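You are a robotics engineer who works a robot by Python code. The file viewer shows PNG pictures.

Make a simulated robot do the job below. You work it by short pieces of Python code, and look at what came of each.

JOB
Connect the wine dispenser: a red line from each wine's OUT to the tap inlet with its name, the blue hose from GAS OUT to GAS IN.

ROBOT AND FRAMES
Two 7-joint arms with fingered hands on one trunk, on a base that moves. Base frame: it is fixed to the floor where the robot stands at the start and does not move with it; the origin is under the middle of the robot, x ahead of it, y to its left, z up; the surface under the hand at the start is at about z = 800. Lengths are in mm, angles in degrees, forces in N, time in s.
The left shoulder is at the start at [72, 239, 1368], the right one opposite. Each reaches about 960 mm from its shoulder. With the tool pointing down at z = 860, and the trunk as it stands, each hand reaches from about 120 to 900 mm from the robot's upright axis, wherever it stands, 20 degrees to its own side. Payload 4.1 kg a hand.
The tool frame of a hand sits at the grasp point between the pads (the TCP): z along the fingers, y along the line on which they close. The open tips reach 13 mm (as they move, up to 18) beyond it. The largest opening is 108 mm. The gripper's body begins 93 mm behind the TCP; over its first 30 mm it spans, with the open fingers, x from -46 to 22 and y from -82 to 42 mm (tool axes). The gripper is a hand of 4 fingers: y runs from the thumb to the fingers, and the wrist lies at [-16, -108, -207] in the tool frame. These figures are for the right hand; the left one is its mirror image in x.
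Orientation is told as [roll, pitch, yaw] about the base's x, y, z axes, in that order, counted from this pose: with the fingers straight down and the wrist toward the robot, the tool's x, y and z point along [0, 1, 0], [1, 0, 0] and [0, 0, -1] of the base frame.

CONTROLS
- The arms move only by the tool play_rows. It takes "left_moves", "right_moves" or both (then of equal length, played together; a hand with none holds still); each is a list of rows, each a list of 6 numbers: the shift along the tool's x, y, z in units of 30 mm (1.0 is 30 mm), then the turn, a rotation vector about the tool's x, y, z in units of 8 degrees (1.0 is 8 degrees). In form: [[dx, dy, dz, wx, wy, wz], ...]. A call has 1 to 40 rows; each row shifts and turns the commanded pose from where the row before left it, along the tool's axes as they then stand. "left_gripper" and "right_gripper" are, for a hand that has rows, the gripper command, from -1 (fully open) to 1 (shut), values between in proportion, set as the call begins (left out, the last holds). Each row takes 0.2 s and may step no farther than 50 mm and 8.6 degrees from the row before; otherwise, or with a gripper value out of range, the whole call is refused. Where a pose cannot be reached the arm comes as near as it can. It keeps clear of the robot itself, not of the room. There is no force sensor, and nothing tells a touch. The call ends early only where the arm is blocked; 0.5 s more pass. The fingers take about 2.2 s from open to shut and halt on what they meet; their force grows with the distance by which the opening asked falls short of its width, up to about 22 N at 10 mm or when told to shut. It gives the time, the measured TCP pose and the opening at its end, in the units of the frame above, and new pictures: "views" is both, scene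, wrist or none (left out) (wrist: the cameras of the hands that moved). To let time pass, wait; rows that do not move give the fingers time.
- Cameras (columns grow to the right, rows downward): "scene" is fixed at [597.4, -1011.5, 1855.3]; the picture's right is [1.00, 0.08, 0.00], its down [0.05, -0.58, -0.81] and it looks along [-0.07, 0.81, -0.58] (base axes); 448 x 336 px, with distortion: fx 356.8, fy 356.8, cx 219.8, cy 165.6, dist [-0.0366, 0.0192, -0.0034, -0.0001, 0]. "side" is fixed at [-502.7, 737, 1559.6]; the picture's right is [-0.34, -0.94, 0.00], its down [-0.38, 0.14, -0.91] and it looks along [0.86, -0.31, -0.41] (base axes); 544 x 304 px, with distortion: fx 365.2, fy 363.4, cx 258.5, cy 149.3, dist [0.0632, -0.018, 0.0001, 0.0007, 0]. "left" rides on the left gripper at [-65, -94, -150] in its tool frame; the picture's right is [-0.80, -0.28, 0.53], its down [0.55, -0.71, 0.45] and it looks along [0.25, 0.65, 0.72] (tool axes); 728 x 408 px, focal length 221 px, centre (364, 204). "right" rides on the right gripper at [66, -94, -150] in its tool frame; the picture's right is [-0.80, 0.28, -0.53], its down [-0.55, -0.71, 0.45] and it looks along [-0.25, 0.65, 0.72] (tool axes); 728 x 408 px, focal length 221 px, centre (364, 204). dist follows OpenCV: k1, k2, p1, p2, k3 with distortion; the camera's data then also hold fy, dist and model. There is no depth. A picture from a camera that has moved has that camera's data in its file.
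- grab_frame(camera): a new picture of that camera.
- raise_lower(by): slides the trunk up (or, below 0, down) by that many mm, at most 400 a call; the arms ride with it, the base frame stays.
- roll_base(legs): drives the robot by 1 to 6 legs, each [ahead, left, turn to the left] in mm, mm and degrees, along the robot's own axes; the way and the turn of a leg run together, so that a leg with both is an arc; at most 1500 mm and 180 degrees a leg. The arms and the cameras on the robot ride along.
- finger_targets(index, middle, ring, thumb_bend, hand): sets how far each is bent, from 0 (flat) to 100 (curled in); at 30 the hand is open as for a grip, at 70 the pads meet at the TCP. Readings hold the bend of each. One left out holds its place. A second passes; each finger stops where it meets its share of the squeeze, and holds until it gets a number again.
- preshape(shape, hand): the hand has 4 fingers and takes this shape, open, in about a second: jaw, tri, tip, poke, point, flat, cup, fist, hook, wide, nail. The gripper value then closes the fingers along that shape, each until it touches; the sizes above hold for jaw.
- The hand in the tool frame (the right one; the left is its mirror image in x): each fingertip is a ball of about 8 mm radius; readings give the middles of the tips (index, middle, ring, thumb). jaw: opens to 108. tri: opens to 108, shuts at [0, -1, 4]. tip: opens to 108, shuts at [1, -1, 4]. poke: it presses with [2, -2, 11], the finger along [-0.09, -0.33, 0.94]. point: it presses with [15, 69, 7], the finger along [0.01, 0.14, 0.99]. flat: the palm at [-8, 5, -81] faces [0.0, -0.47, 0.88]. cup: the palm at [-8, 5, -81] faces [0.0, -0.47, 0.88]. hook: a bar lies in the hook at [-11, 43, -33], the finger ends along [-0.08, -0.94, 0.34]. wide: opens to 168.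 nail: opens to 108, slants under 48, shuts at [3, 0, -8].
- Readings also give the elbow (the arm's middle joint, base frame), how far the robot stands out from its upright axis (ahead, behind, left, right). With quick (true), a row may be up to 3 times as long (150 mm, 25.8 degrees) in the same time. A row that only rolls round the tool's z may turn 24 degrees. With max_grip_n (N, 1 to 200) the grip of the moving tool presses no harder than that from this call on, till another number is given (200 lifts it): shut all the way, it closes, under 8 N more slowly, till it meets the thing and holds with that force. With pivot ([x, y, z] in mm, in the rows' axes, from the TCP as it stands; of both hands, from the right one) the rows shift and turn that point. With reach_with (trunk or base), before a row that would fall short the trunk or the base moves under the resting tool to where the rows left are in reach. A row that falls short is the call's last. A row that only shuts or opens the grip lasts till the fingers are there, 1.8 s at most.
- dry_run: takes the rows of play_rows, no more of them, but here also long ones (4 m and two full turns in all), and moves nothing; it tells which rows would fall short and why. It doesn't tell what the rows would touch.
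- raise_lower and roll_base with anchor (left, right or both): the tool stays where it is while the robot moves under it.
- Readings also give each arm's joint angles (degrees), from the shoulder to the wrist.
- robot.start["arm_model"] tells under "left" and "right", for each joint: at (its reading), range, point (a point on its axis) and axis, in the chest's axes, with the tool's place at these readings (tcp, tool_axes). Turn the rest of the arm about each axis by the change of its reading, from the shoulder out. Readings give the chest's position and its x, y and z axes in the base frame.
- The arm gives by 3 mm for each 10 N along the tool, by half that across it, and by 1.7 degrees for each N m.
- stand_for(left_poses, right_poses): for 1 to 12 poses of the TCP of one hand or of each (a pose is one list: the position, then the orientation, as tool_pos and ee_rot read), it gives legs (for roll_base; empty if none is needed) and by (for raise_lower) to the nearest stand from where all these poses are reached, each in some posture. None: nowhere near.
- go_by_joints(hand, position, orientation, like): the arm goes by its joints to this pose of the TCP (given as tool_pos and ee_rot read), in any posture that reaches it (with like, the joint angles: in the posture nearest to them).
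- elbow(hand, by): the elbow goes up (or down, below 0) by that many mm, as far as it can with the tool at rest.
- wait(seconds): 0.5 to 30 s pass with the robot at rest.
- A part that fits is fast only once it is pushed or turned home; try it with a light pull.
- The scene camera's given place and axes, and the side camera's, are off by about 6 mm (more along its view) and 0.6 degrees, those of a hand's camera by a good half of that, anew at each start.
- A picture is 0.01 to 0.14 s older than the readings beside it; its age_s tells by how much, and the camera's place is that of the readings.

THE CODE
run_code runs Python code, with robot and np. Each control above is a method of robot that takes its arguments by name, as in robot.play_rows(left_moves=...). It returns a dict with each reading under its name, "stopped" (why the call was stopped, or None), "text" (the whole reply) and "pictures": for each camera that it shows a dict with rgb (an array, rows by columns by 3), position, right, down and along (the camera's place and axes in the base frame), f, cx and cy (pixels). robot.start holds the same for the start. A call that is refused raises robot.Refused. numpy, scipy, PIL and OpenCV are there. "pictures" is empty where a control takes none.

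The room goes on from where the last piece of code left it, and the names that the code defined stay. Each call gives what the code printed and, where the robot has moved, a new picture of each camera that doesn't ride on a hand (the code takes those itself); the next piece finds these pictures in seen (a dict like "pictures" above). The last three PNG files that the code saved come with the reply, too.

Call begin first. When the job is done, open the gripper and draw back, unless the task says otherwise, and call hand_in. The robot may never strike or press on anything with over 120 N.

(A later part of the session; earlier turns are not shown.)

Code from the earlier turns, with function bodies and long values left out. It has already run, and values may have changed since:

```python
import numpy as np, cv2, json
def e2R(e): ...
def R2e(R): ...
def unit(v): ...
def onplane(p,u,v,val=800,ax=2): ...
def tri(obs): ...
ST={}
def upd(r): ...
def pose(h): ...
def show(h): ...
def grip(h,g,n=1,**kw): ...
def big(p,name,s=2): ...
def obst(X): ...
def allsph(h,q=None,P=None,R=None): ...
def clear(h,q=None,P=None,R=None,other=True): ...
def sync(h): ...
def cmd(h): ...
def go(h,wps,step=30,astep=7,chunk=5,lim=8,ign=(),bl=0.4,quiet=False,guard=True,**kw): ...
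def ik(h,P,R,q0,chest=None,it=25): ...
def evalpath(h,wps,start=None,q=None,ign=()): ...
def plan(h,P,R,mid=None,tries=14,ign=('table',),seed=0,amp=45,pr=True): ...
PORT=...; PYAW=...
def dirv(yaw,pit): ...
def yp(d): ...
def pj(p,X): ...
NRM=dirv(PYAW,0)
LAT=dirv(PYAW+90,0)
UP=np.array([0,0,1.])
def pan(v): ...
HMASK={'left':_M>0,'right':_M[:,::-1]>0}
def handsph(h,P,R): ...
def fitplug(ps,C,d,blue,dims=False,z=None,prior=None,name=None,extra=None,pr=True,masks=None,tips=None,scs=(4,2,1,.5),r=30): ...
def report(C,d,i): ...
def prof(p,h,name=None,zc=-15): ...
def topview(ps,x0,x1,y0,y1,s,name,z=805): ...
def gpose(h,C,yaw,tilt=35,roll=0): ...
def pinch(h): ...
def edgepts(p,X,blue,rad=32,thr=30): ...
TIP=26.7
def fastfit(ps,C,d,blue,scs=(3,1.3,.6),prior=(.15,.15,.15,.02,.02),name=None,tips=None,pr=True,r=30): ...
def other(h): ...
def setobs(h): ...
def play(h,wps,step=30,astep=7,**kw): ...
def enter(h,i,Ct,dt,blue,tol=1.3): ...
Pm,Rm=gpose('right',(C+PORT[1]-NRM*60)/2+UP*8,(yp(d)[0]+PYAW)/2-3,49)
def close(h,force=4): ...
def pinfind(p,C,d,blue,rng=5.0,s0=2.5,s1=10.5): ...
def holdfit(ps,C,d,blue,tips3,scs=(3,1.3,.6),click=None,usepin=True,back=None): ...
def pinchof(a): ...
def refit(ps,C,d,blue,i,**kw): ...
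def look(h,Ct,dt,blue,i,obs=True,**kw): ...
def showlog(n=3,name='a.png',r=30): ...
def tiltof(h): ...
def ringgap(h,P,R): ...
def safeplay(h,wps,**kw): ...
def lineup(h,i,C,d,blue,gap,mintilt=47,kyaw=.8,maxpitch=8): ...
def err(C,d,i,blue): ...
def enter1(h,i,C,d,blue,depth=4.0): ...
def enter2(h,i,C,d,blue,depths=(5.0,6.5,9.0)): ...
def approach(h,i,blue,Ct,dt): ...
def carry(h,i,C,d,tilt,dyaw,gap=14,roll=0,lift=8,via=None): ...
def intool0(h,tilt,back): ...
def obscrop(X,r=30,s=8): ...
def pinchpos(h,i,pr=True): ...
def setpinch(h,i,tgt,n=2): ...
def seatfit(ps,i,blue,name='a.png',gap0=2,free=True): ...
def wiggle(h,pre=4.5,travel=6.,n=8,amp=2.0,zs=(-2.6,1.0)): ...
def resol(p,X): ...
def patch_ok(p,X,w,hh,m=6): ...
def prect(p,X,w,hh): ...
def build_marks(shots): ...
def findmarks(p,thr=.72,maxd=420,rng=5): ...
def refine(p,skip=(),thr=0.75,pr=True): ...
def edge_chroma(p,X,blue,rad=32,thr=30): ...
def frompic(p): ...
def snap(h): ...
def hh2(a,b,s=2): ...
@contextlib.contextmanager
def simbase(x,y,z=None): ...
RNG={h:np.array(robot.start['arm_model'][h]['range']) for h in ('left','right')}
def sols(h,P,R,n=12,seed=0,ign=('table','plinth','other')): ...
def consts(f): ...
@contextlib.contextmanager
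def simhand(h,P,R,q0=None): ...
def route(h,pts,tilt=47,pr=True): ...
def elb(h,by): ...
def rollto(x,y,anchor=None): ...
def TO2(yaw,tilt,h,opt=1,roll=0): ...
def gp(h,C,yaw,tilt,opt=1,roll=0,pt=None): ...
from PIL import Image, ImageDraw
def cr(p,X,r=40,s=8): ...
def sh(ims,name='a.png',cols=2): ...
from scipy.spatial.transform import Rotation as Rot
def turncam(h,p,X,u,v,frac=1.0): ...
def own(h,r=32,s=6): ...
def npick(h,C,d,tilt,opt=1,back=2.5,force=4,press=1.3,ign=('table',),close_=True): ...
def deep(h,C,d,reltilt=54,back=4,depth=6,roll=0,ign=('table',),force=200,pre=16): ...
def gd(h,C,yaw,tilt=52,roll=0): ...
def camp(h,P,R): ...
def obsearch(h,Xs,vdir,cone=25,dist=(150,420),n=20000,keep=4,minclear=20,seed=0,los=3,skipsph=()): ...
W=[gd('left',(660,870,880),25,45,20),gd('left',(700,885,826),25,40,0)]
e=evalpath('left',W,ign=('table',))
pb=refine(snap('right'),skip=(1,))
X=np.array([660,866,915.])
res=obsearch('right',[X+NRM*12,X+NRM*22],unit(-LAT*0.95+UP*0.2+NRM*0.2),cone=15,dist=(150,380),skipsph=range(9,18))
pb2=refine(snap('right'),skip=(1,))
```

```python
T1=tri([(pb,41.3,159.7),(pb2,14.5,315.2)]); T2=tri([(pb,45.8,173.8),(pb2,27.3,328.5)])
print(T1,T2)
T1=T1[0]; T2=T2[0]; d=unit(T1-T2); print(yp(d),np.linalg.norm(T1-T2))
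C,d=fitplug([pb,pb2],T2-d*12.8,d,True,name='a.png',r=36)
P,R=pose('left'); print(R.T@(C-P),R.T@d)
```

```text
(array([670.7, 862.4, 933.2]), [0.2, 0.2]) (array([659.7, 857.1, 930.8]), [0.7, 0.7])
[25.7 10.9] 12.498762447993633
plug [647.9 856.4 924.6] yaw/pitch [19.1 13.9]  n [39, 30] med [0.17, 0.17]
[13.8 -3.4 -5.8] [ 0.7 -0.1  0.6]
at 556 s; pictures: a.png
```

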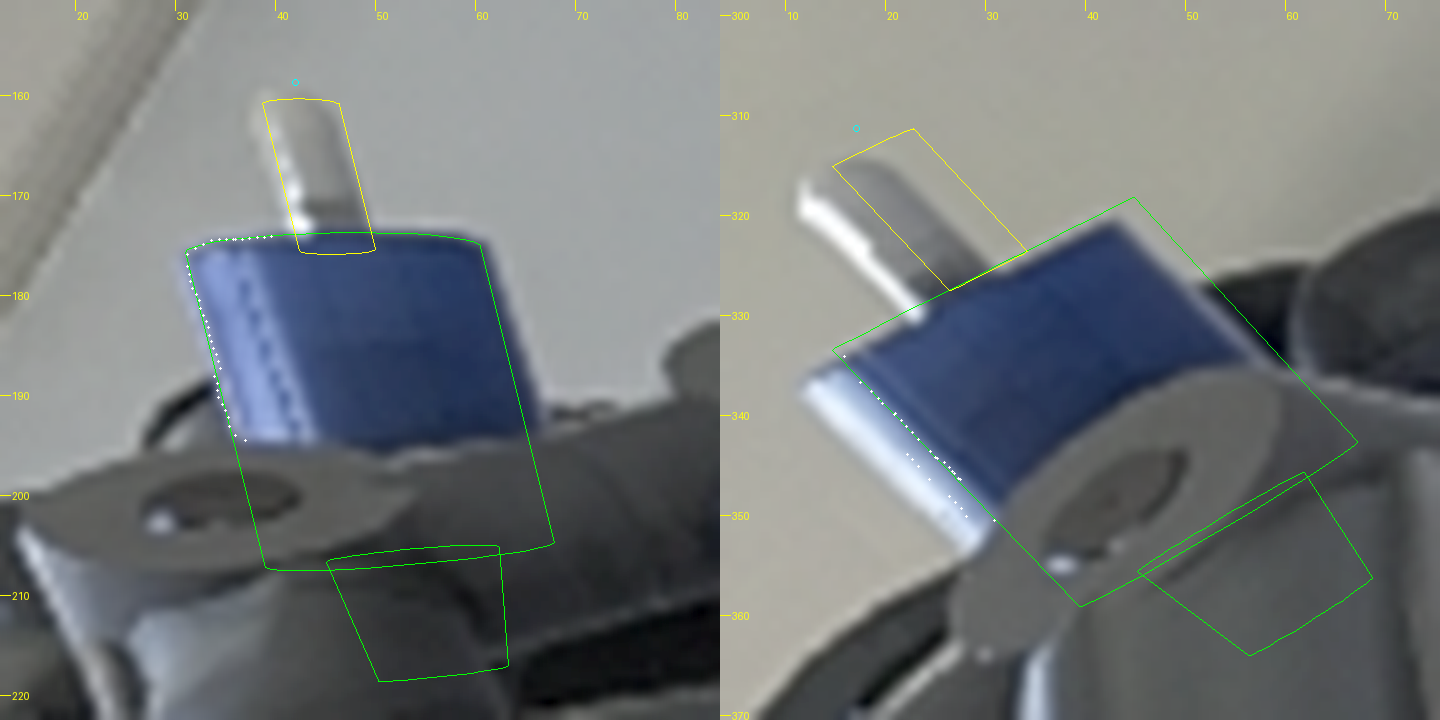

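```python
d=unit(T1-T2); C=T1-d*26.2
P,R=pose('left'); Ct=R.T@(C-P); dt=R.T@d; print(Ct,dt)
def aim(Ct,dt,Rref,tip,dw,droll=0):
    a=Rref@dt; ax=np.cross(a,dw); Q=Rot.from_rotvec(unit(ax)*np.arcsin(min(1,np.linalg.norm(ax)))).as_matrix()
    Rn=Rot.from_rotvec(dw*np.radians(droll)).as_matrix()@Q@Rref
    return tip-Rn@(Ct+dt*TIP),Rn
for dr in (0,8,14):
  for gap in (25,-13):
    Pn,Rn=aim(Ct,dt,R,PORT[9]-NRM*gap,NRM,dr)
    q,e=ik('left',Pn,Rn,np.array(ST['left_joint angles']),it=60)
    print(dr,gap,Pn.round(),np.round(R2e(Rn)),{k:(round(v[0]),v[1]) for k,v in clear('left',q=q,P=Pn,R=Rn).items() if v[0]<40})
```

```text
[ 17.1  -2.3 -11.1] [ 0.7 -0.2  0.7]
0 25 [750. 967. 825.] [  37.   42. -109.] {'wall': (-30, 0), 'table': (10, 10)}
0 -13 [788. 964. 825.] [  37.   42. -109.] {'plinth': (6, 15), 'wall': (-30, 0), 'table': (10, 10)}
8 25 [750. 969. 826.] [  34.   50. -111.] {'wall': (-14, 0), 'table': (6, 10)}
8 -13 [788. 967. 826.] [  34.   50. -111.] {'plinth': (6, 15), 'wall': (-14, 0), 'table': (6, 10)}
14 25 [751. 970. 828.] [  30.   56. -114.] {'wall': (-2, 0), 'table': (4, 10)}
14 -13 [788. 968. 828.] [  30.   56. -114.] {'plinth': (6, 15), 'wall': (-2, 0), 'table': (4, 10)}
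at 556 s; pictures: none, as the robot has not moved
```

```python
go('right',plan('right',np.array([560,430,1010.]),e2R([10,15,0]),pr=False),quiet=True)
W=[gd('left',(665,865,885),22,45,25),gd('left',(700,880,835),25,40,8),gd('left',(702,880,818),25,38,0)]
go('left',W,ign=('table',),chunk=5,step=20)
grip('left',0.3,n=2,max_grip_n=200)
go('left',[gd('left',(690,870,900),30,30,10)],ign=('table',),quiet=True)
pa=refine(snap('left'),skip=(1,)); pb=refine(snap('right'),skip=(1,))
big(pa,'a.png',1); big(pb,'b.png',1)
```

```text
left [704.3 879.3 815.5] [ 38.1  -0.2 -65.1] w 0.0 elb [ 257.8  929.2 1153.7] q [ 14.7  67.3 -50.7  72.6 -20.2  16.4  30.2] t 564.2
   err [ 0.3  0.  -0.5] [-0.1 -0.2 -0.1] {'wall': (32, 30), 'table': (3, 14)}
refine left ports [4, 5, 6, 7, 8, 9] marks 12 e [ 0.2  0.1 -0.5 -0.  -0.  -0. ] med res 0.05 px
refine right ports [4, 5, 6] marks 0 e [ 0.5 -0.5  0.4 -0.  -0.1 -0. ] med res 0.04 px
at 567 s; pictures: scene, side, a.png, b.png
```

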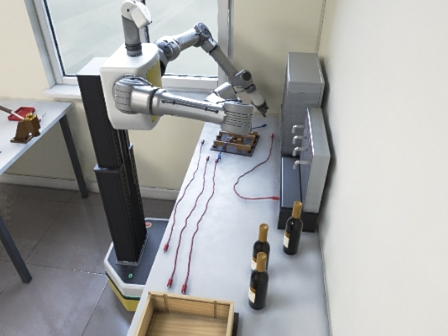

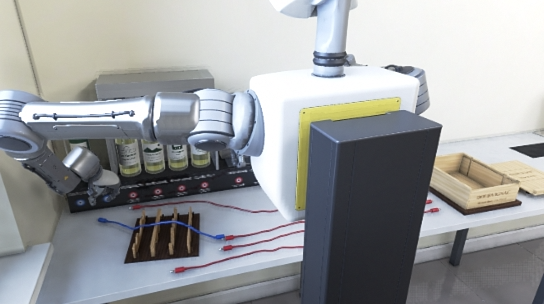

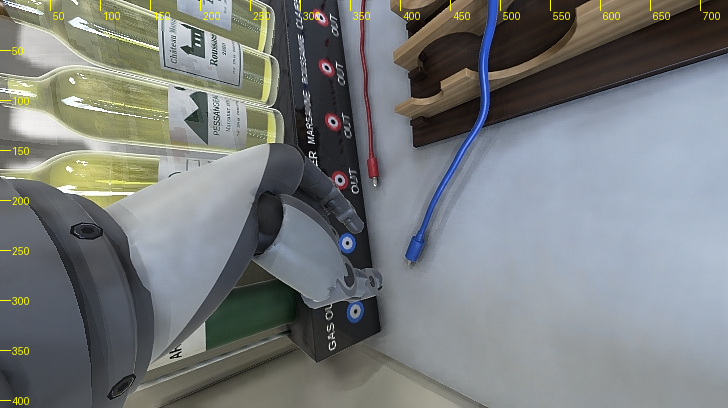

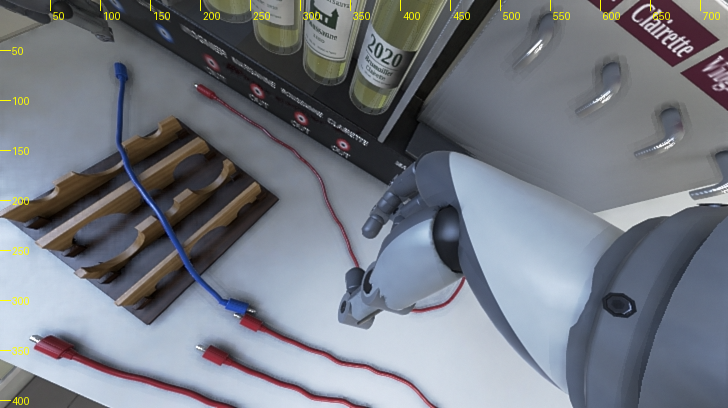

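```python
X=onplane(pa,414,247,807.6); print(X)
C,d=fitplug([pa,pb],np.array(X),dirv(40,0),True,name='a.png',r=22)
yaw=yp(d)[0]
for tilt in (25,30,35):
    P,R=gp('left',np.r_[C[:2],809.5]-d*2.5,yaw,tilt,2)
    s=sols('left',P,R,n=12,ign=('table','other')); s.sort(key=lambda a:-a[3]); print(tilt,s[:2])
S,rr=handsph('left',P,R); print(np.c_[(S-P)@R,rr].round().tolist())
```

```text
[710.6 880.3 807.6]
plug [710.7 881.7 807.9] yaw/pitch [46.3 -5.3]  n [94, 31] med [0.08, 0.07]
25 [(-6, 'cab', 0, 37, [66, 47, -110, 49, -105, 74, -6]), (-6, 'cab', 0, 27, [34, 4, 27, 51, -52, -86, 134])]
30 [(3, 'cab', 0, 34, [67, 46, -113, 51, -107, 73, 1]), (3, 'cab', 0, 27, [31, 4, 23, 53, -52, -85, 139])]
35 [(4, 'rack', 4, 30, [68, 44, -117, 53, -109, 73, 8]), (4, 'rack', 4, 28, [29, 5, 19, 54, -52, -84, 144])]
[[-66.0, -94.0, -150.0, 30.0], [-40.0, -100.0, -175.0, 25.0], [16.0, -108.0, -207.0, 48.0], [14.0, -75.0, -160.0, 42.0], [14.0, -40.0, -125.0, 38.0], [14.0, 0.0, -100.0, 36.0], [28.0, 15.0, -85.0, 20.0], [-5.0, 20.0, -85.0, 20.0], [5.0, -45.0, -85.0, 26.0], [3.0, -42.0, -45.0, 14.0], [-2.0, 40.0, -42.0, 11.0], [10.0, 35.0, -42.0, 11.0], [28.0, 35.0, -45.0, 11.0], [27.0, -8.0, -58.0, 10.0], [0.0, 27.0, 4.0, 8.0], [2.0, -27.0, 3.0, 8.0]]
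at 567 s; pictures: a.png
```

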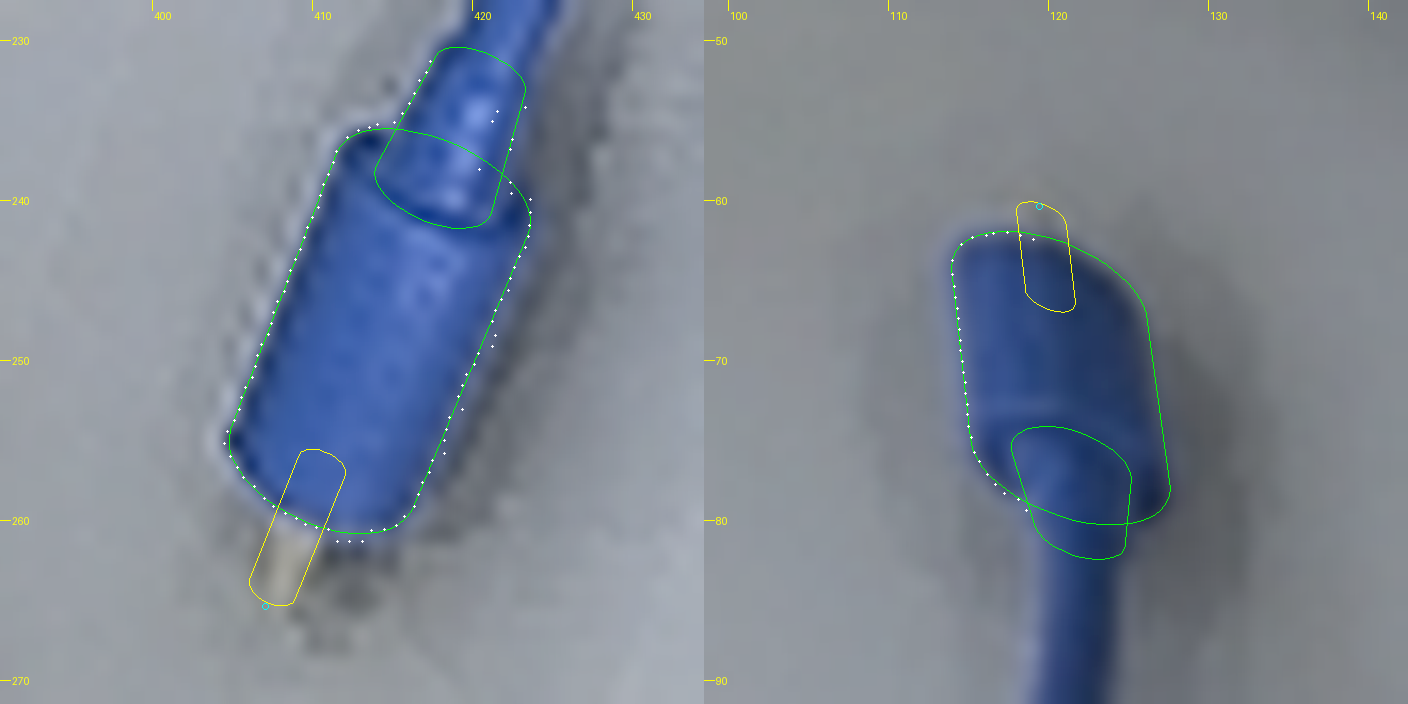

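```python
npick('left',C,d,25,back=1.5)
W=[gp('left',c,y,25) for c,y in [((C[0],C[1],818),yaw),((690,925,818),32),((688,932,810.5),28)]]
e=evalpath('left',W,ign=('table',)); print(e['ck'],round(e['clear']),round(e['marg']))
go('left',W,ign=('table',),chunk=20,step=15,quiet=True); print(ST['left_grip_width'])
grip('left',0.48,max_grip_n=200)
go('left',[gp('left',(685,905,880),35,20)],ign=('table',),quiet=True)
pa=refine(snap('left'),skip=(1,)); pb=refine(snap('right'),skip=(1,))
big(pa,'a.png',1); topview([pb],400,800,450,1000,1.5,'b.png',845)
```

```text
down [ 0.5 -0.  -0.8]
closed 14.2 t 578.2
('wall', 37, 4) -15 53
left [714.8 883.6 802.6] [ 24.9  -0.2 -43.2] w 14.2 elb [ 306.1  928.2 1189.9] q [ 28.5  70.2 -70.8  71.8 -22.5   5.2  65.5] t 578.2
Traceback (most recent call last):
  File "code126", line 4, in <module>
    go('left',W,ign=('table',),chunk=20,step=15,quiet=True); print(ST['left_grip_width'])
    ~~^^^^^^^^^^^^^^^^^^^^^^^^^^^^^^^^^^^^^^^^^^^^^^^^^^^^^
Guard: row 0 of 6: {'wall': (0, 37)} ikerr 0 q [ 24.  69. -62.  60. -22.  28.  49.]
at 578 s; pictures: scene, side
```

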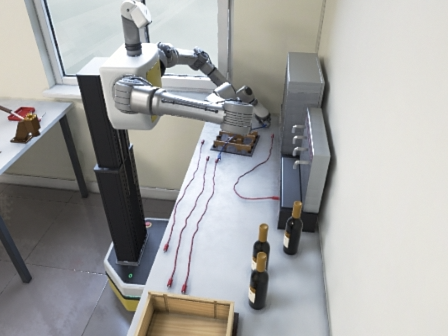

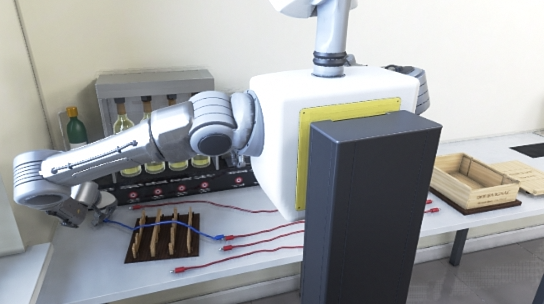

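```python
W=[gp('left',c,y,25,1,ro) for c,y,ro in [((C[0],C[1],820),yaw,5),((688,930,820),38,18),((686,935,816),38,18)]]
e=evalpath('left',W,ign=('table',)); print(e['ck'],round(e['clear']),round(e['marg']))
go('left',W,ign=('table',),chunk=20,step=15,quiet=True); print(ST['left_grip_width'])
grip('left',0.48,max_grip_n=200)
go('left',[gp('left',(685,905,880),40,20,1,15)],ign=('table',),quiet=True)
pa=refine(snap('left'),skip=(1,)); pb=refine(snap('right'),skip=(1,))
big(pa,'a.png',1); topview([pb],400,800,450,1000,1.5,'b.png',845)
```

```text
('wall', 30, 4) 20 41
11.3
refine left ports [6, 7] marks 10 e [-1.2 -0.3  0.8 -0.  -0.1 -0.1] med res 0.09 px
refine right ports [4, 5, 6] marks 0 e [ 0.5 -0.4  0.4 -0.  -0.1 -0. ] med res 0.04 px
at 583 s; pictures: scene, side, a.png, b.png
```

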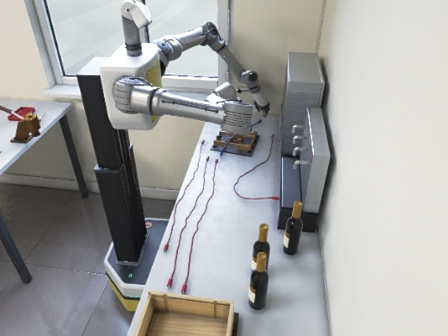

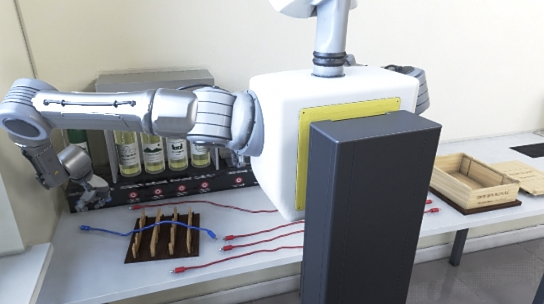

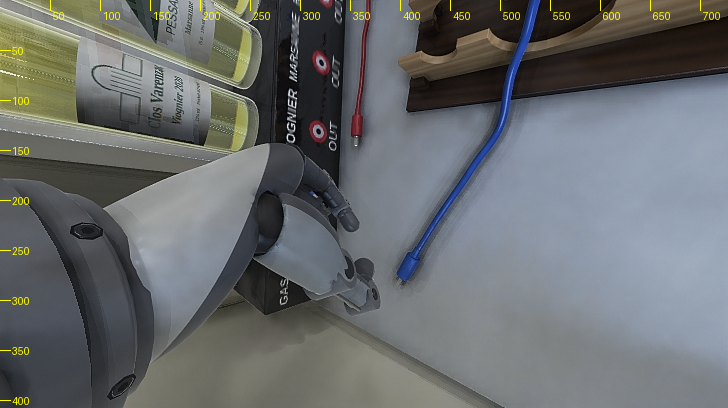

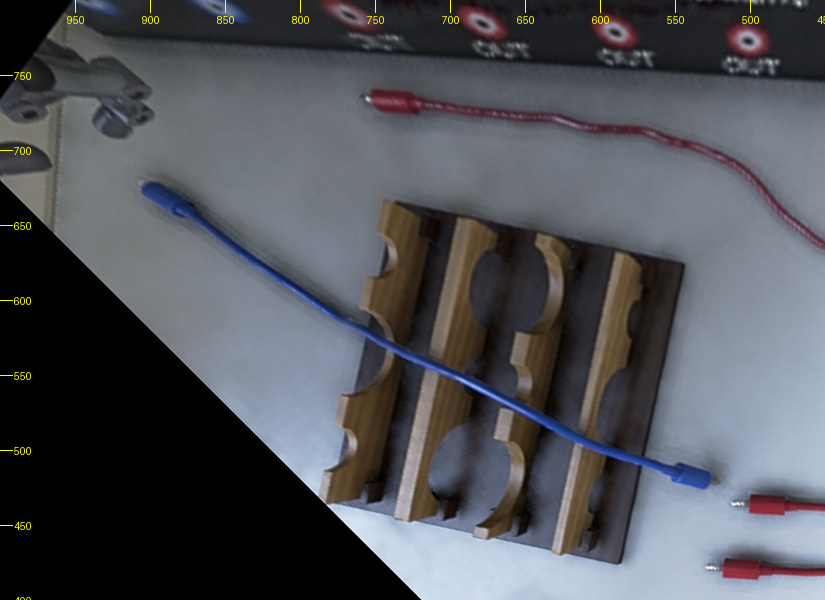

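```python
X=onplane(pa,408,266,807.6)
C,d=fitplug([pa,pb],np.array(X),dirv(58,0),True)
yaw=yp(d)[0]
P,R=gp('left',np.r_[C[:2],809.5]-d*2.5,yaw,28,2)
s=sols('left',P,R,n=16,ign=('table','other')); s.sort(key=lambda a:-a[3]); print(s[:4])
Pp,Rp=gp('left',PORT[9]-NRM*(TIP+2.5+6),PYAW,28,2,-5)
with simhand('left',Pp,Rp,[22, 40, -20, 67, 2, -62, 117]) as (q,e_):
    print(q.round(),{k:(round(v[0]),v[1]) for k,v in clear('left').items() if v[0]<60})
    res=obsearch('right',[PORT[9]-NRM*3,PORT[9]-NRM*16],unit(-LAT*0.92+UP*0.25-NRM*0.25),cone=14,dist=(200,520),n=40000,skipsph=(14,15))
```

```text
plug [683.4 934.2 806.9] yaw/pitch [58.  -0.5]  n [98, 37] med [0.1, 0.11]
[(26, 'cab', 0, 38, [62, 49, -106, 44, -104, 77, -3]), (26, 'cab', 0, 30, [54, 50, -82, 45, -122, 85, -6]), (26, 'cab', 0, 28, [66, 47, -119, 43, -93, 72, -3]), (26, 'cab', 0, 23, [33, 12, 20, 47, -42, -92, 146])]
[ 20.  41. -18.  70.   7. -62. 114.] {'plinth': (28, 14), 'cab': (27, 0), 'gas': (56, 0), 'wall': (11, 10), 'table': (29, 14)}
[743. 624. 963.] [ 41. -53.  -8.] px 96 299 v [-48. -82.  32.] D 447 res 1.03 cab 28 m 12
[577. 711. 918.] [ 17.  48. -54.] px 95 170 v [-36. -69.  62.] D 411 res 1.07 rack 34 m 10
[728. 564. 973.] [ 49. -19. -27.] px 78 358 v [-38. -79.  48.] D 507 res 1.03 cab 30 m 11
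[724. 582. 891.] [ 33.  40. -47.] px 107 352 v [ -9. -87.  49.] D 478 res 1.00 plinth 22 m 13
203 cands
at 583 s; pictures: none, as the robot has not moved
```

```python
OBSP=res[3]
r=robot.preshape(shape='nail',hand='left'); upd(r); grip('left',0.48,max_grip_n=200)
go('right',plan('right',np.array([560,250,1030.]),e2R([10,0,0]),pr=False),quiet=True)
Pm,Rm=gp('left',[600,760,1010],-30,28,2)
go('left',plan('left',Pm,Rm))
W=plan('left',P+UP*45,R)
print([ (np.round(w[0]),np.round(R2e(w[1]))) for w in W])
```

```text
t: 589.6
left_tool_pos: [687.9, 908.4, 872.3]
left_ee_rot: [20.3, 15.0, -50.0]
left_grip_width: 29.2
left_shape: nail
left_bend: [67.0, 93.0, 95.0, 30.0]
left_fingertips: [[-0.8, 22.2, -7.4], [8.6, -4.6, -50.8], [27.4, -7.0, -59.9], [0.2, -23.2, -9.2]]
left_joint angles: [66.0, 80.3, -116.6, 78.0, -29.4, 13.3, 85.1]
left_elbow: [361.1, 926.9, 1323.7]
right_tool_pos: [561.0, 269.6, 1028.1]
right_ee_rot: [17.7, 2.7, -5.2]
right_grip_width: 30.3
right_shape: nail
right_bend: [68.0, 93.0, 95.0, 30.0]
right_fingertips: [[1.2, 22.3, -8.6], [-8.9, -3.7, -50.7], [-27.5, -7.0, -60.0], [0.1, -21.4, -9.3
wanted [ 560.  250. 1030.]
Traceback (most recent call last):
  File "code129", line 3, in <module>
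    go('right',plan('right',np.array([560,250,1030.]),e2R([10,0,0]),pr=False),quiet=True)
    ~~^^^^^^^^^^^^^^^^^^^^^^^^^^^^^^^^^^^^^^^^^^^^^^^^^^^^^^^^^^^^^^^^^^^^^^^^^^^^^^^^^^^
Guard: stopped
at 590 s; pictures: scene, side
```

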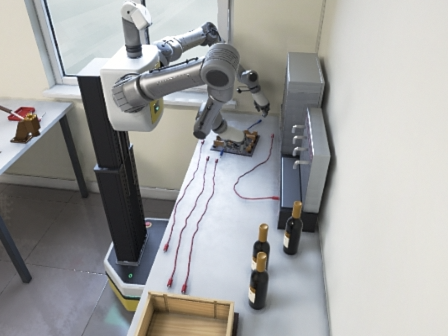

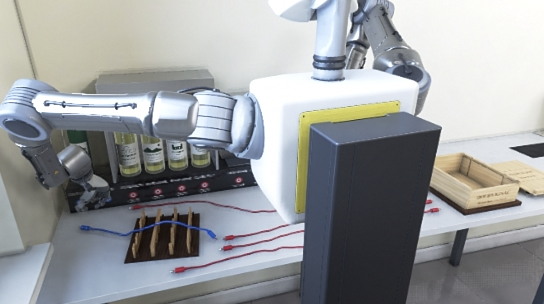

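```python
print(ST['stopped']); sync('right'); show('right'); print(RNG['right'].tolist()); print({k:(round(v[0]),v[1]) for k,v in clear('right').items() if v[0]<120})
```

```text
None
right [ 561.   269.6 1028.1] [17.7  2.7 -5.2] w 30.3 elb [ 516.3   -1.8 1490.2] q [ 113.4   45.3 -146.5  144.4    5.   -56.5  171.3] t 589.6
[[-66.0, 170.0], [-23.0, 147.0], [-147.0, 147.0], [2.0, 144.0], [-164.0, 164.0], [-115.0, 115.0], [-172.0, 172.0]]
{}
at 590 s; pictures: none, as the robot has not moved
```

```python
go('right',[(np.array([640,200,1040.]),e2R([10,0,25]))],quiet=True)
elb('right',-200); show('right')
Pm,Rm=gp('left',[600,760,1010],-30,28,2)
go('left',plan('left',Pm,Rm))
W=plan('left',P+UP*45,R)
print([ (np.round(w[0]),np.round(R2e(w[1]))) for w in W])
```

```text
elbow None [407.3, -198.3, 1273.9] [ 58.  70. -73. 136.  44. -53.  70.] dp [-1.9 -0.8  0.8] {}
right [ 637.6  199.  1040.2] [10.2  0.  24.9] w 30.3 elb [ 407.3 -198.3 1273.9] q [ 58.2  70.3 -72.6 135.7  44.1 -53.4  69.5] t 592.8
plan left {'err': np.float64(0.0), 'marg': np.float64(0.0), 'clear': np.float64(32.0), 'ck': ('wall', 30, 0), 'speed': np.float64(17.0), 'q': array([  77.,   93., -126.,  138.,    4.,  -65.,  170.]), 'n': np.int64(19), 'endm': np.float64(2.0), 'elb': array([ 297.,  941., 1384.])}
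left [ 602.4  759.7 1001.4] [-27.8  -0.1  59.8] w 29.2 elb [ 285.3  952.1 1360.5] q [  60.7   93.4 -107.8  138.4    5.   -67.6  164.9] t 598.8
   err [ 0.4  0.3 -0.5] [ 0.2  0.1 -0.2] {'wall': (31, 27)}
plan left {'err': np.float64(0.0), 'marg': np.float64(0.0), 'clear': np.float64(26.0), 'ck': ('cab', 0, 13), 'speed': np.float64(12.0), 'q': array([  30.,   41.,  -35.,   68.,   18., -110.,  172.]), 'n': np.int64(14), 'endm': np.float64(0.0), 'elb': array([ 380.,  803., 1070.])}
[(array([642., 847., 924.]), array([-28.,  -0., 104.])), (array([683., 934., 846.]), array([-28.,   0., 148.]))]
at 599 s; pictures: scene, side
```

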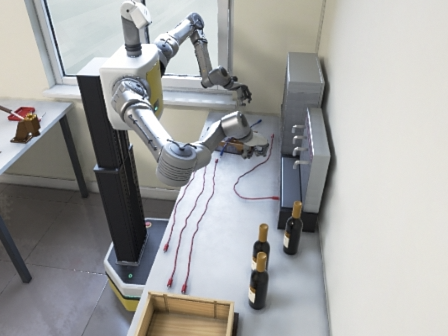

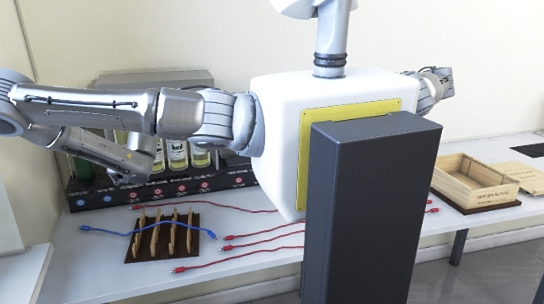

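```python
elb('left',-330)
go('left',[gp('left',[640,850,950],15,28,2)])
elb('left',-60)
W=[(P+UP*45,R)]
e=evalpath('left',W,ign=('table',)); print(e['ck'],round(e['clear']),round(e['marg']),e['q'].round())
```

```text
elbow None [172.8, 859.0, 1038.5] [ -4.  46. -11. 137.   7. -91. 101.] dp [-0.2  0.2 -0.2] {}
left [642.3 849.7 940.4] [-27.8   0.2 105.1] w 29.2 elb [255.1 788.3 995.6] q [   8.7   33.1  -12.3  110.6  -11.3 -108.3  123.6] t 604.4
   err [ 0.5 -1.3 -1.5] [-0.2  0.1  0.1] {}
elbow None [273.0, 676.0, 951.9] [  11.   14.    5.  107.  -30. -100.  102.] dp [ 0.7 -2.4  0.4] {}
('cab', 0, 6) 26 15 [  31.   14.   15.   56.  -37. -100.  142.]
at 606 s; pictures: scene, side
```

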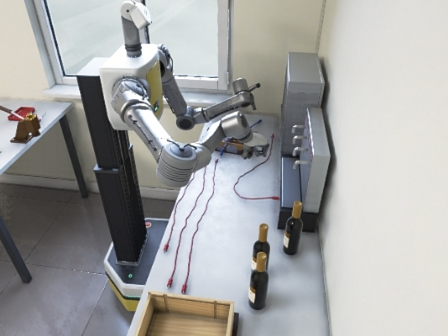

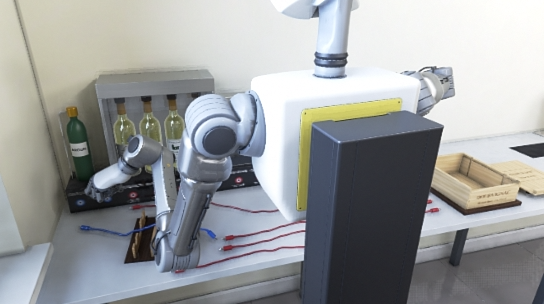

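```python
Pp,Rp=gp('left',PORT[9]-NRM*(TIP+2.5+8),PYAW,28,2,2)
go('left',[(Pp-NRM*40+UP*30,Rp),(Pp,Rp)],ign=('table',))
go('right',plan('right',*OBSP))
pa=snap('left'); P1=pa['P'].copy(); pa=refine(pa,skip=(1,)); print(P1,pa['P'],pa.keys())
pb=refine(snap('right'),skip=(1,))
big(pa,'a.png',1); big(pb,'b.png',1)
```

```text
left [770.1 954.  832. ] [-27.8  -2.   86.4] w 29.2 elb [328.1 738.2 992.4] q [ 19.6  24.9   4.5  67.9 -15.5 -61.1  98.4] t 608.2
   err [ 0.2  0.3 -0.2] [0.  0.2 0. ] {'plinth': (30, 14), 'cab': (21, 0), 'wall': (15, 10), 'table': (31, 15)}
plan right {'err': np.float64(0.0), 'marg': np.float64(17.0), 'clear': np.float64(22.0), 'ck': ('plinth', 10, 13), 'speed': np.float64(7.0), 'q': array([ 52.,  -0., -64.,  73.,  30., -71., 145.]), 'n': np.int64(14), 'endm': np.float64(23.0), 'elb': array([ 475.,  185., 1076.])}
right [724.6 581.5 890.3] [ 33.3  39.7 -46.9] w 30.3 elb [ 473.   182.1 1073.6] q [ 51.8   0.5 -64.1  75.2  30.2 -72.1 145.2] t 612.7
   err [ 0.7 -0.9 -0.3] [ 0.1  0.2 -0.1] {'plinth': (21, 10), 'cab': (23, 7)}
refine left ports [8, 9] marks 0 e [ 0.5 -0.2 -0.8  0.   0.  -0.1] med res 0.02 px
[770.5 954.4 832.9] [771.  954.2 832.1] dict_keys(['position', 'right', 'down', 'along', 'f', 'cx', 'cy', 'age_s', 'rgb', 'h', 'nom', 'f0', 'shape', 'R', 'P', 'P0', 'R0', 'nl'])
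refine right ports [2, 3, 4, 5, 6, 7, 8] marks 0 e [ 0.7 -0.8  0.2 -0.  -0.   0. ] med res 0.07 px
at 613 s; pictures: scene, side, a.png, b.png
```

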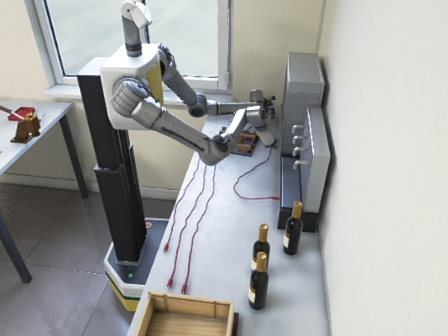

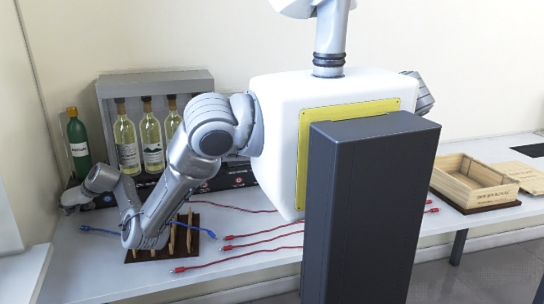

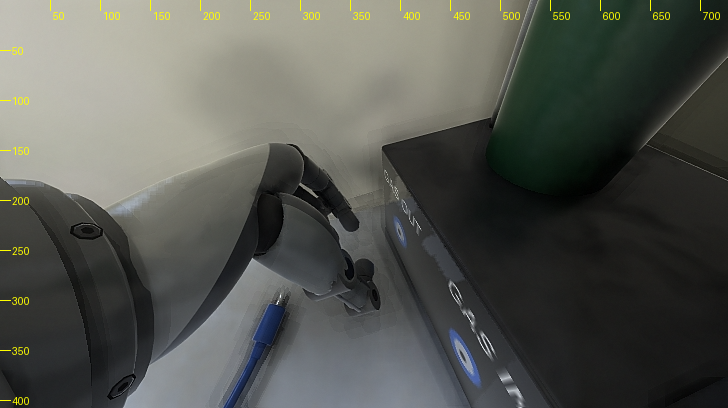

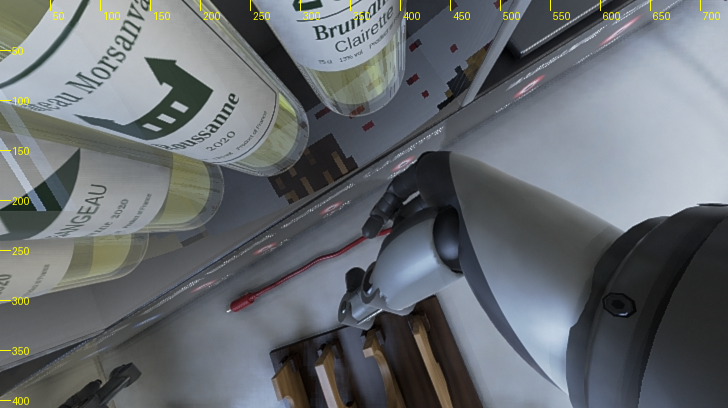

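```python
def crg(p,X,r=30,s=10,gain=None,pts=()):
    u,v=np.ravel(pj(p,np.array(X,float)))[:2]; u,v=int(round(u)),int(round(v))
    a=np.array(Image.fromarray(p['rgb']).crop((u-r,v-r,u+r,v+r))).astype(float)
    g=gain or min(4,230/np.percentile(a,99.5)); im=Image.fromarray(np.clip(a*g,0,255).astype(np.uint8)).resize((2*r*s,2*r*s),Image.BICUBIC)
    dr=ImageDraw.Draw(im)
    for Xi,col in pts:
        uu,vv=np.ravel(pj(p,np.array(Xi,float)))[:2]; x,y=(uu-(u-r)+0.5)*s,(vv-(v-r)+0.5)*s
        dr.ellipse([x-2,y-2,x+2,y+2],outline=col)
    dr.text((3,3),'%d,%d x%d'%(u-r,v-r,s),fill=(255,255,0))
    return im
sh([crg(p,PORT[9]-NRM*10,30,10,pts=[(PORT[9],(255,0,0)),(PORT[9]+UP*5,(0,255,0)),(PORT[9]+LAT*5,(255,255,0))]) for p in (pa,pb)])
```

```text
at 613 s; pictures: a.png
```

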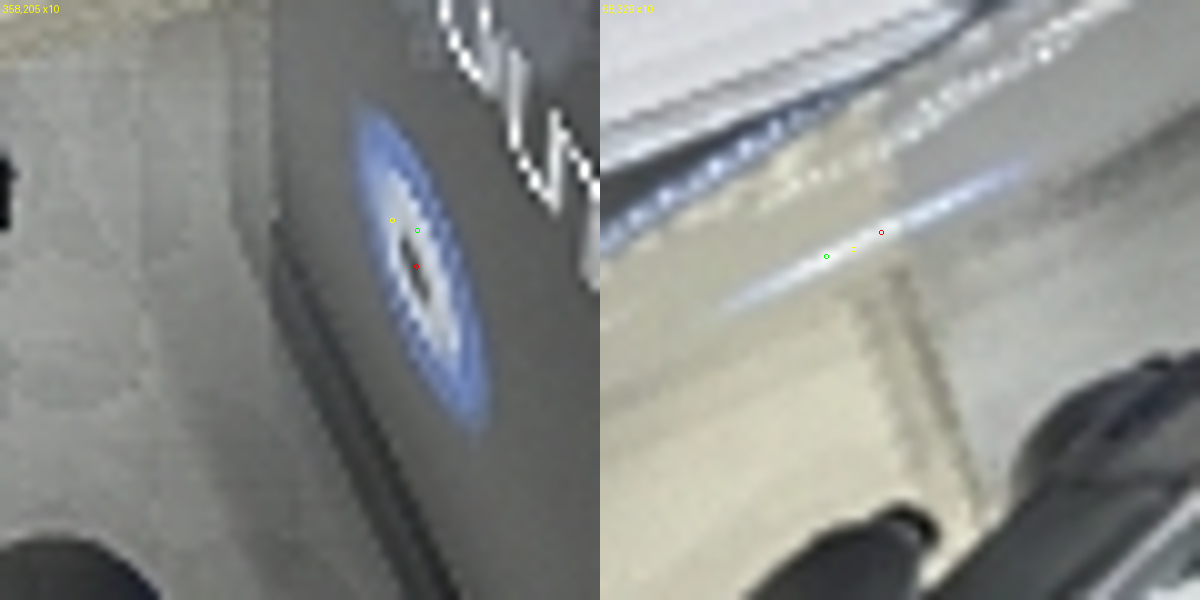

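```python
def obs2(h,Xs,vdir,cone=8,dist=(200,520),n=30000,keep=4,minclear=18,seed=1,los=2,skipsph=(),minres=0.6):
    o='left' if h=='right' else 'right'; rng=np.random.default_rng(seed)
    X2,r2=allsph(o); X=np.mean(Xs,0); cand=[]; s=1 if h=='right' else -1
    A=np.array([[-0.80,0.28*s,-0.53*s],[-0.55*s,-0.71,0.45],[-0.25*s,0.65,0.72]]); M=HMASK[h]
    A[0]=np.cross(A[1],A[2])
    for k in range(n):
        v=unit(vdir+rng.normal(size=3)*np.radians(cone)/1.5); D=rng.uniform(*dist); c=X+v*D
        if (c-PORT[0])@NRM>-35 or c[2]<840: continue
        u,w=rng.uniform(60,668),rng.uniform(45,363)
        if M[max(0,int(w)-25):int(w)+25,max(0,int(u)-30):int(u)+30].any(): continue
        bt=unit(A[2]+A[0]*(u-364)/221+A[1]*(w-204)/221); z=D*(bt@A[2])
        res_=221/z*np.sqrt(D/z)
        if res_<minres: continue
        ax=np.cross(bt,-v); R=Rot.from_rotvec(-v*rng.uniform(0,6.283)).as_matrix()@Rot.from_rotvec(unit(ax)*np.arccos(-bt@v)).as_matrix()
        P=c-R@np.array([66*s,-94,-150.])
        S,rr=handsph(h,P,R); cl=min((vv-rr).min() for vv in obst(S).values())
        cl=min(cl,(np.linalg.norm(S[:,None]-X2[None],axis=2)-rr[:,None]-r2[None]).min())
        if cl<minclear: continue
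        ok=True
        for Xi in Xs:
            a=unit(c-Xi); tt=np.clip((X2-Xi)@a,0,D); dd=np.linalg.norm(X2-Xi-tt[:,None]*a,axis=1)-r2
            dd[list(skipsph)]=99
            if dd.min()<los: ok=False
        if ok: cand.append((res_-0.02*np.degrees(np.arccos(v@vdir)),P,R,u,w,v,D,cl,res_))
    cand.sort(key=lambda a:-a[0]); out=[]
    for sc,P,R,u,w,v,D,cl,res_ in cand[:250]:
        q,e=ik(h,P,R,np.array(ST[h+'_joint angles']),it=40)
        if e>0.5: continue
        m=np.minimum(q-RNG[h][:,0],RNG[h][:,1]-q).min(); c_=clear(h,q=q,P=P,R=R); kk=min(c_,key=lambda a:c_[a][0])
        if m<8 or c_[kk][0]<minclear: continue
        print(P.round(),np.round(R2e(R)),'px',round(u),round(w),'v',(pan(v)*100).round(),'D',round(D),'res %.2f'%res_,kk,round(c_[kk][0]),'m',round(m)); out.append((P,R))
        if len(out)>=keep: break
    print(len(cand),'cands'); return out
Pp,Rp=gp('left',PORT[9]-NRM*(TIP+2.5+4),PYAW,28,2,2)
with simhand('left',Pp,Rp):
    res=obs2('right',[PORT[9]-NRM*2,PORT[9]-NRM*12],unit(-LAT*0.94+UP*0.2-NRM*0.27),skipsph=(14,15),keep=6)
```

```text
[ 746.  662. 1056.] [-90. -45. 136.] px 76 226 v [-26. -94.  23.] D 447 res 1.05 cab 30 m 15
[ 755.  658. 1059.] [-85. -45. 120.] px 70 168 v [-31. -91.  26.] D 441 res 1.08 cab 25 m 14
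[519. 658. 953.] [-138.   64.  146.] px 62 96 v [-27. -93.  27.] D 482 res 1.07 rack 20 m 18
[539. 670. 966.] [-112.   39.  158.] px 62 207 v [-29. -94.  20.] D 482 res 1.01 rack 40 m 11
[ 581.  659. 1011.] [-117.   22.  151.] px 73 169 v [-25. -95.  18.] D 479 res 0.99 rack 51 m 9
[ 740.  643. 1043.] [-93. -42. 133.] px 90 191 v [-27. -94.  18.] D 457 res 0.97 cab 36 m 11
1048 cands
at 613 s; pictures: none, as the robot has not moved
```

```python
p0,Ra=cmd('right')
go('right',[(p0+np.array([-40,-130,90.]),Ra)],quiet=True)
best=None
for k in (1,0,5):
    W=plan('right',*res[k],pr=False); e=evalpath('right',W); print(k,e['ck'],round(e['clear']),round(e['marg']),round(e['err'],1),e['q'].round())
```

```text
1 ('cab', 15, 25) 25 24 0.0 [  77.    1. -112.   49.  -75.  -60.  127.]
0 ('cab', 15, 25) 30 23 0.0 [  75.   -0. -105.   39. -102.  -61.  149.]
5 ('cab', 15, 25) 36 24 0.0 [  74.    1. -111.   44.  -92.  -64.  136.]
at 615 s; pictures: scene, side
```

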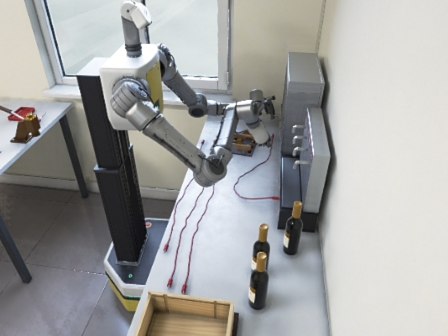

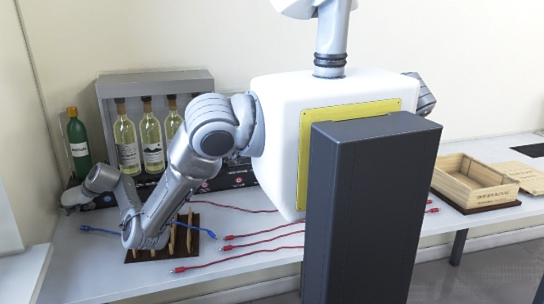

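```python
OBSP=res[0]
go('right',plan('right',*OBSP,pr=False))
pb=refine(snap('right'),skip=(1,))
big(pb,'b.png',1)
sh([crg(p,PORT[9]-NRM*10,30,10,pts=[(PORT[9],(255,0,0)),(PORT[9]+UP*5,(0,255,0)),(PORT[9]+LAT*5,(255,255,0))]) for p in (pb,)])
e=evalpath('left',[(Pp-NRM*60+UP*20,Rp),(P+UP*25,R),(P,R)],ign=('table',)); print(e['ck'],round(e['clear']),round(e['marg']))
```

```text
right [ 745.4  663.1 1056.2] [-90.1 -44.9 136.4] w 30.3 elb [ 533.3  210.4 1184.4] q [  74.5    1.5 -104.2   41.5 -102.6  -60.3  146.9] t 623.6
   err [-0.3  0.8  0.5] [ 0.1 -0.   0. ] {'cab': (31, 15)}
refine right ports [8] marks 5 e [ 0.2  0.1  0.1 -0.2 -0.1 -0.3] med res 0.10 px
('wall', 10, 0) 15 18
at 624 s; pictures: scene, side, b.png, a.png
```

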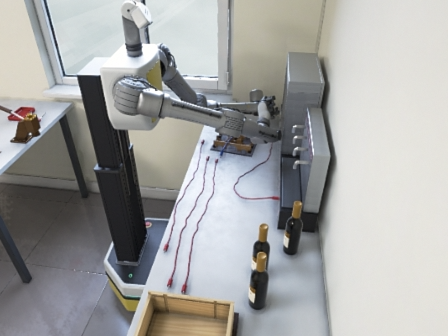

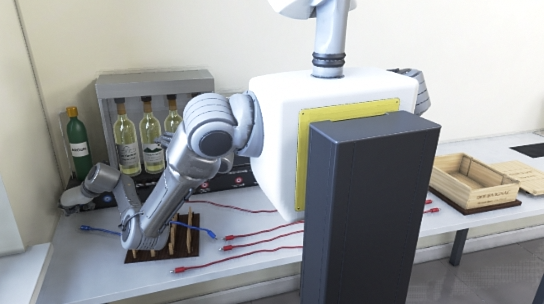

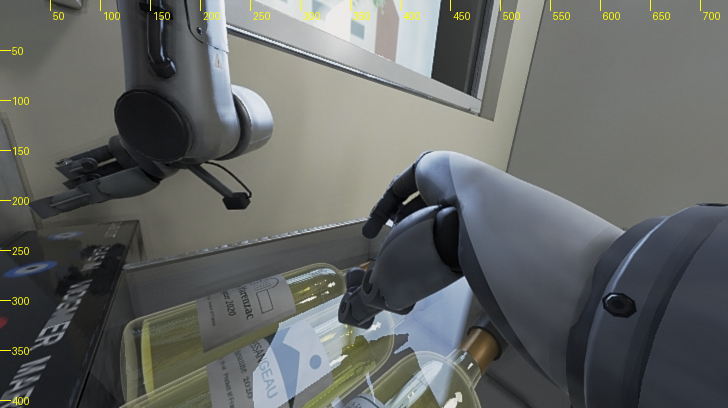

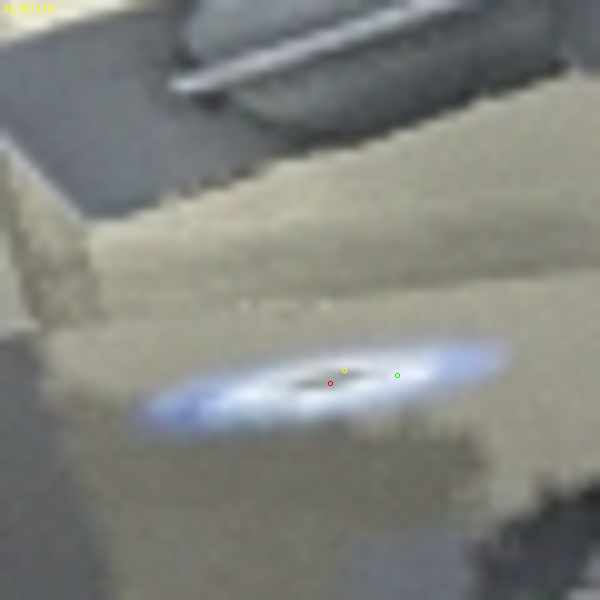

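```python
go('left',[(Pp-NRM*60+UP*25,Rp),(P+UP*30,R)],ign=('table',),quiet=True)
pa=refine(snap('left'),skip=(1,))
C,d=fitplug([pa],C,d,True,z=807.4,name='b.png'); yaw=yp(d)[0]
npick('left',C,d,28,opt=2,back=2.5,force=4,close_=False)
sh([crg(snap('left'),C,35,8)])
```

```text
refine left ports [9] marks 0 e [ 0.2  0.1  0.1  0.  -0.   0. ] med res 0.00 px
plug [682.2 933.4 807.4] yaw/pitch [58.4 -0. ]  n [41] med [0.07]
down [-0.9  0.9  1.2]
at 630 s; pictures: scene, side, b.png, a.png
```

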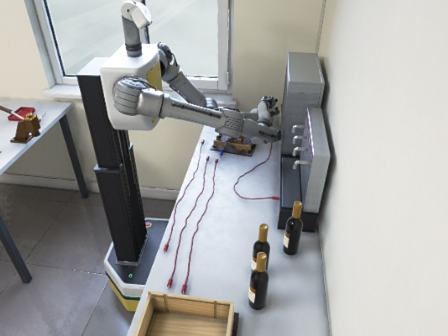

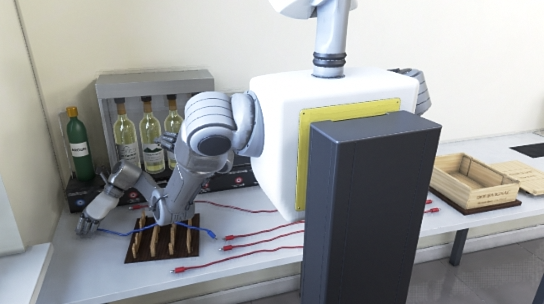

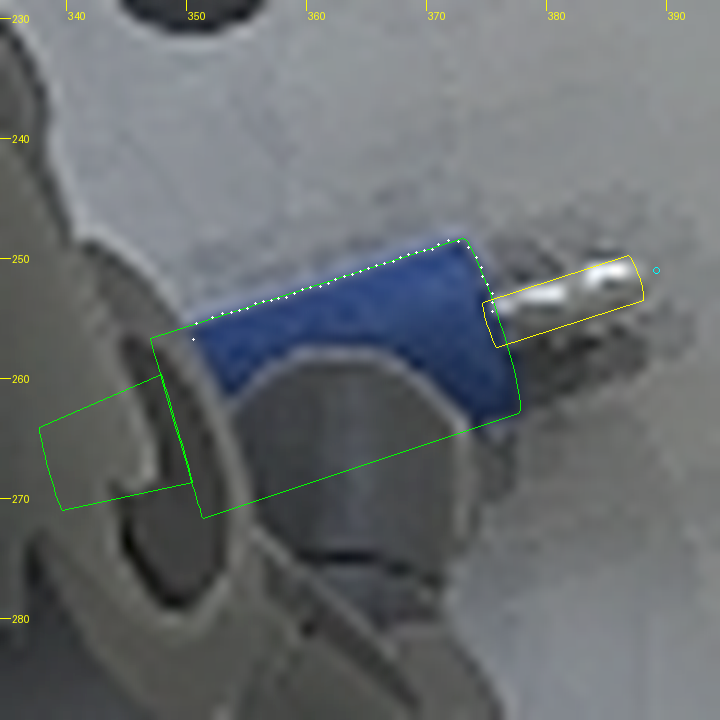

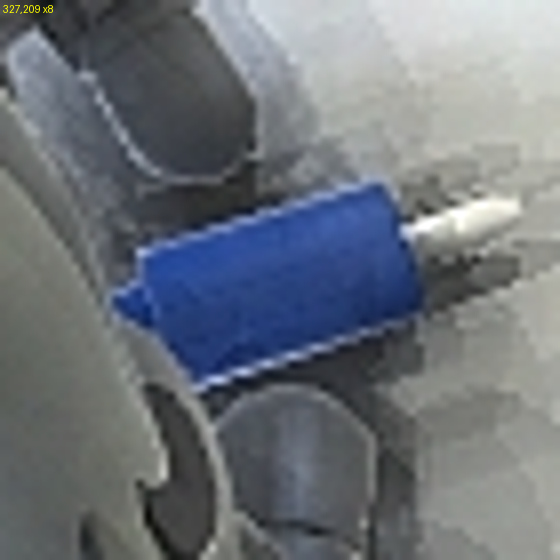

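```python
close('left',4)
Cq=PORT[9]-NRM*(TIP+2.5+14)+UP*0.5
W=[gp('left',c,y,28,2,ro) for c,y,ro in [((C[0],C[1],820),yaw,0),((715,940,832),25,0),(Cq,PYAW+1,2)]]
e=evalpath('left',W,ign=('table',)); print(e['ck'],round(e['clear']),round(e['marg']))
go('left',W,ign=('table',),chunk=30,step=15,astep=6)
pa=refine(snap('left'),skip=(1,)); pb=refine(snap('right'),skip=(1,))
sh([crg(p,PORT[9]-NRM*22,40,8,pts=[(PORT[9],(255,0,0)),(PORT[9]-NRM*14,(0,255,0))]) for p in (pa,pb)])
```

```text
closed 11.1 t 631.6
('wall', 10, 9) 15 26
left [764.7 953.3 831.2] [-28.1  -2.   87.6] w 10.7 elb [329.2 735.7 990.6] q [ 19.1  23.5   6.   68.6 -17.6 -61.4  98.6] t 634.5
   err [ 0.8 -0.8 -1.5] [-0.  -0.1  0.2] {'plinth': (33, 14), 'cab': (24, 0), 'wall': (16, 10), 'table': (31, 15), 'rack': (36, 30)}
refine left ports [8, 9] marks 0 e [ 0.6 -0.9 -0.7  0.   0.  -0. ] med res 0.08 px
refine right ports [8] marks 5 e [ 0.2  0.2  0.1 -0.2 -0.1 -0.3] med res 0.09 px
at 634 s; pictures: scene, side, a.png
```

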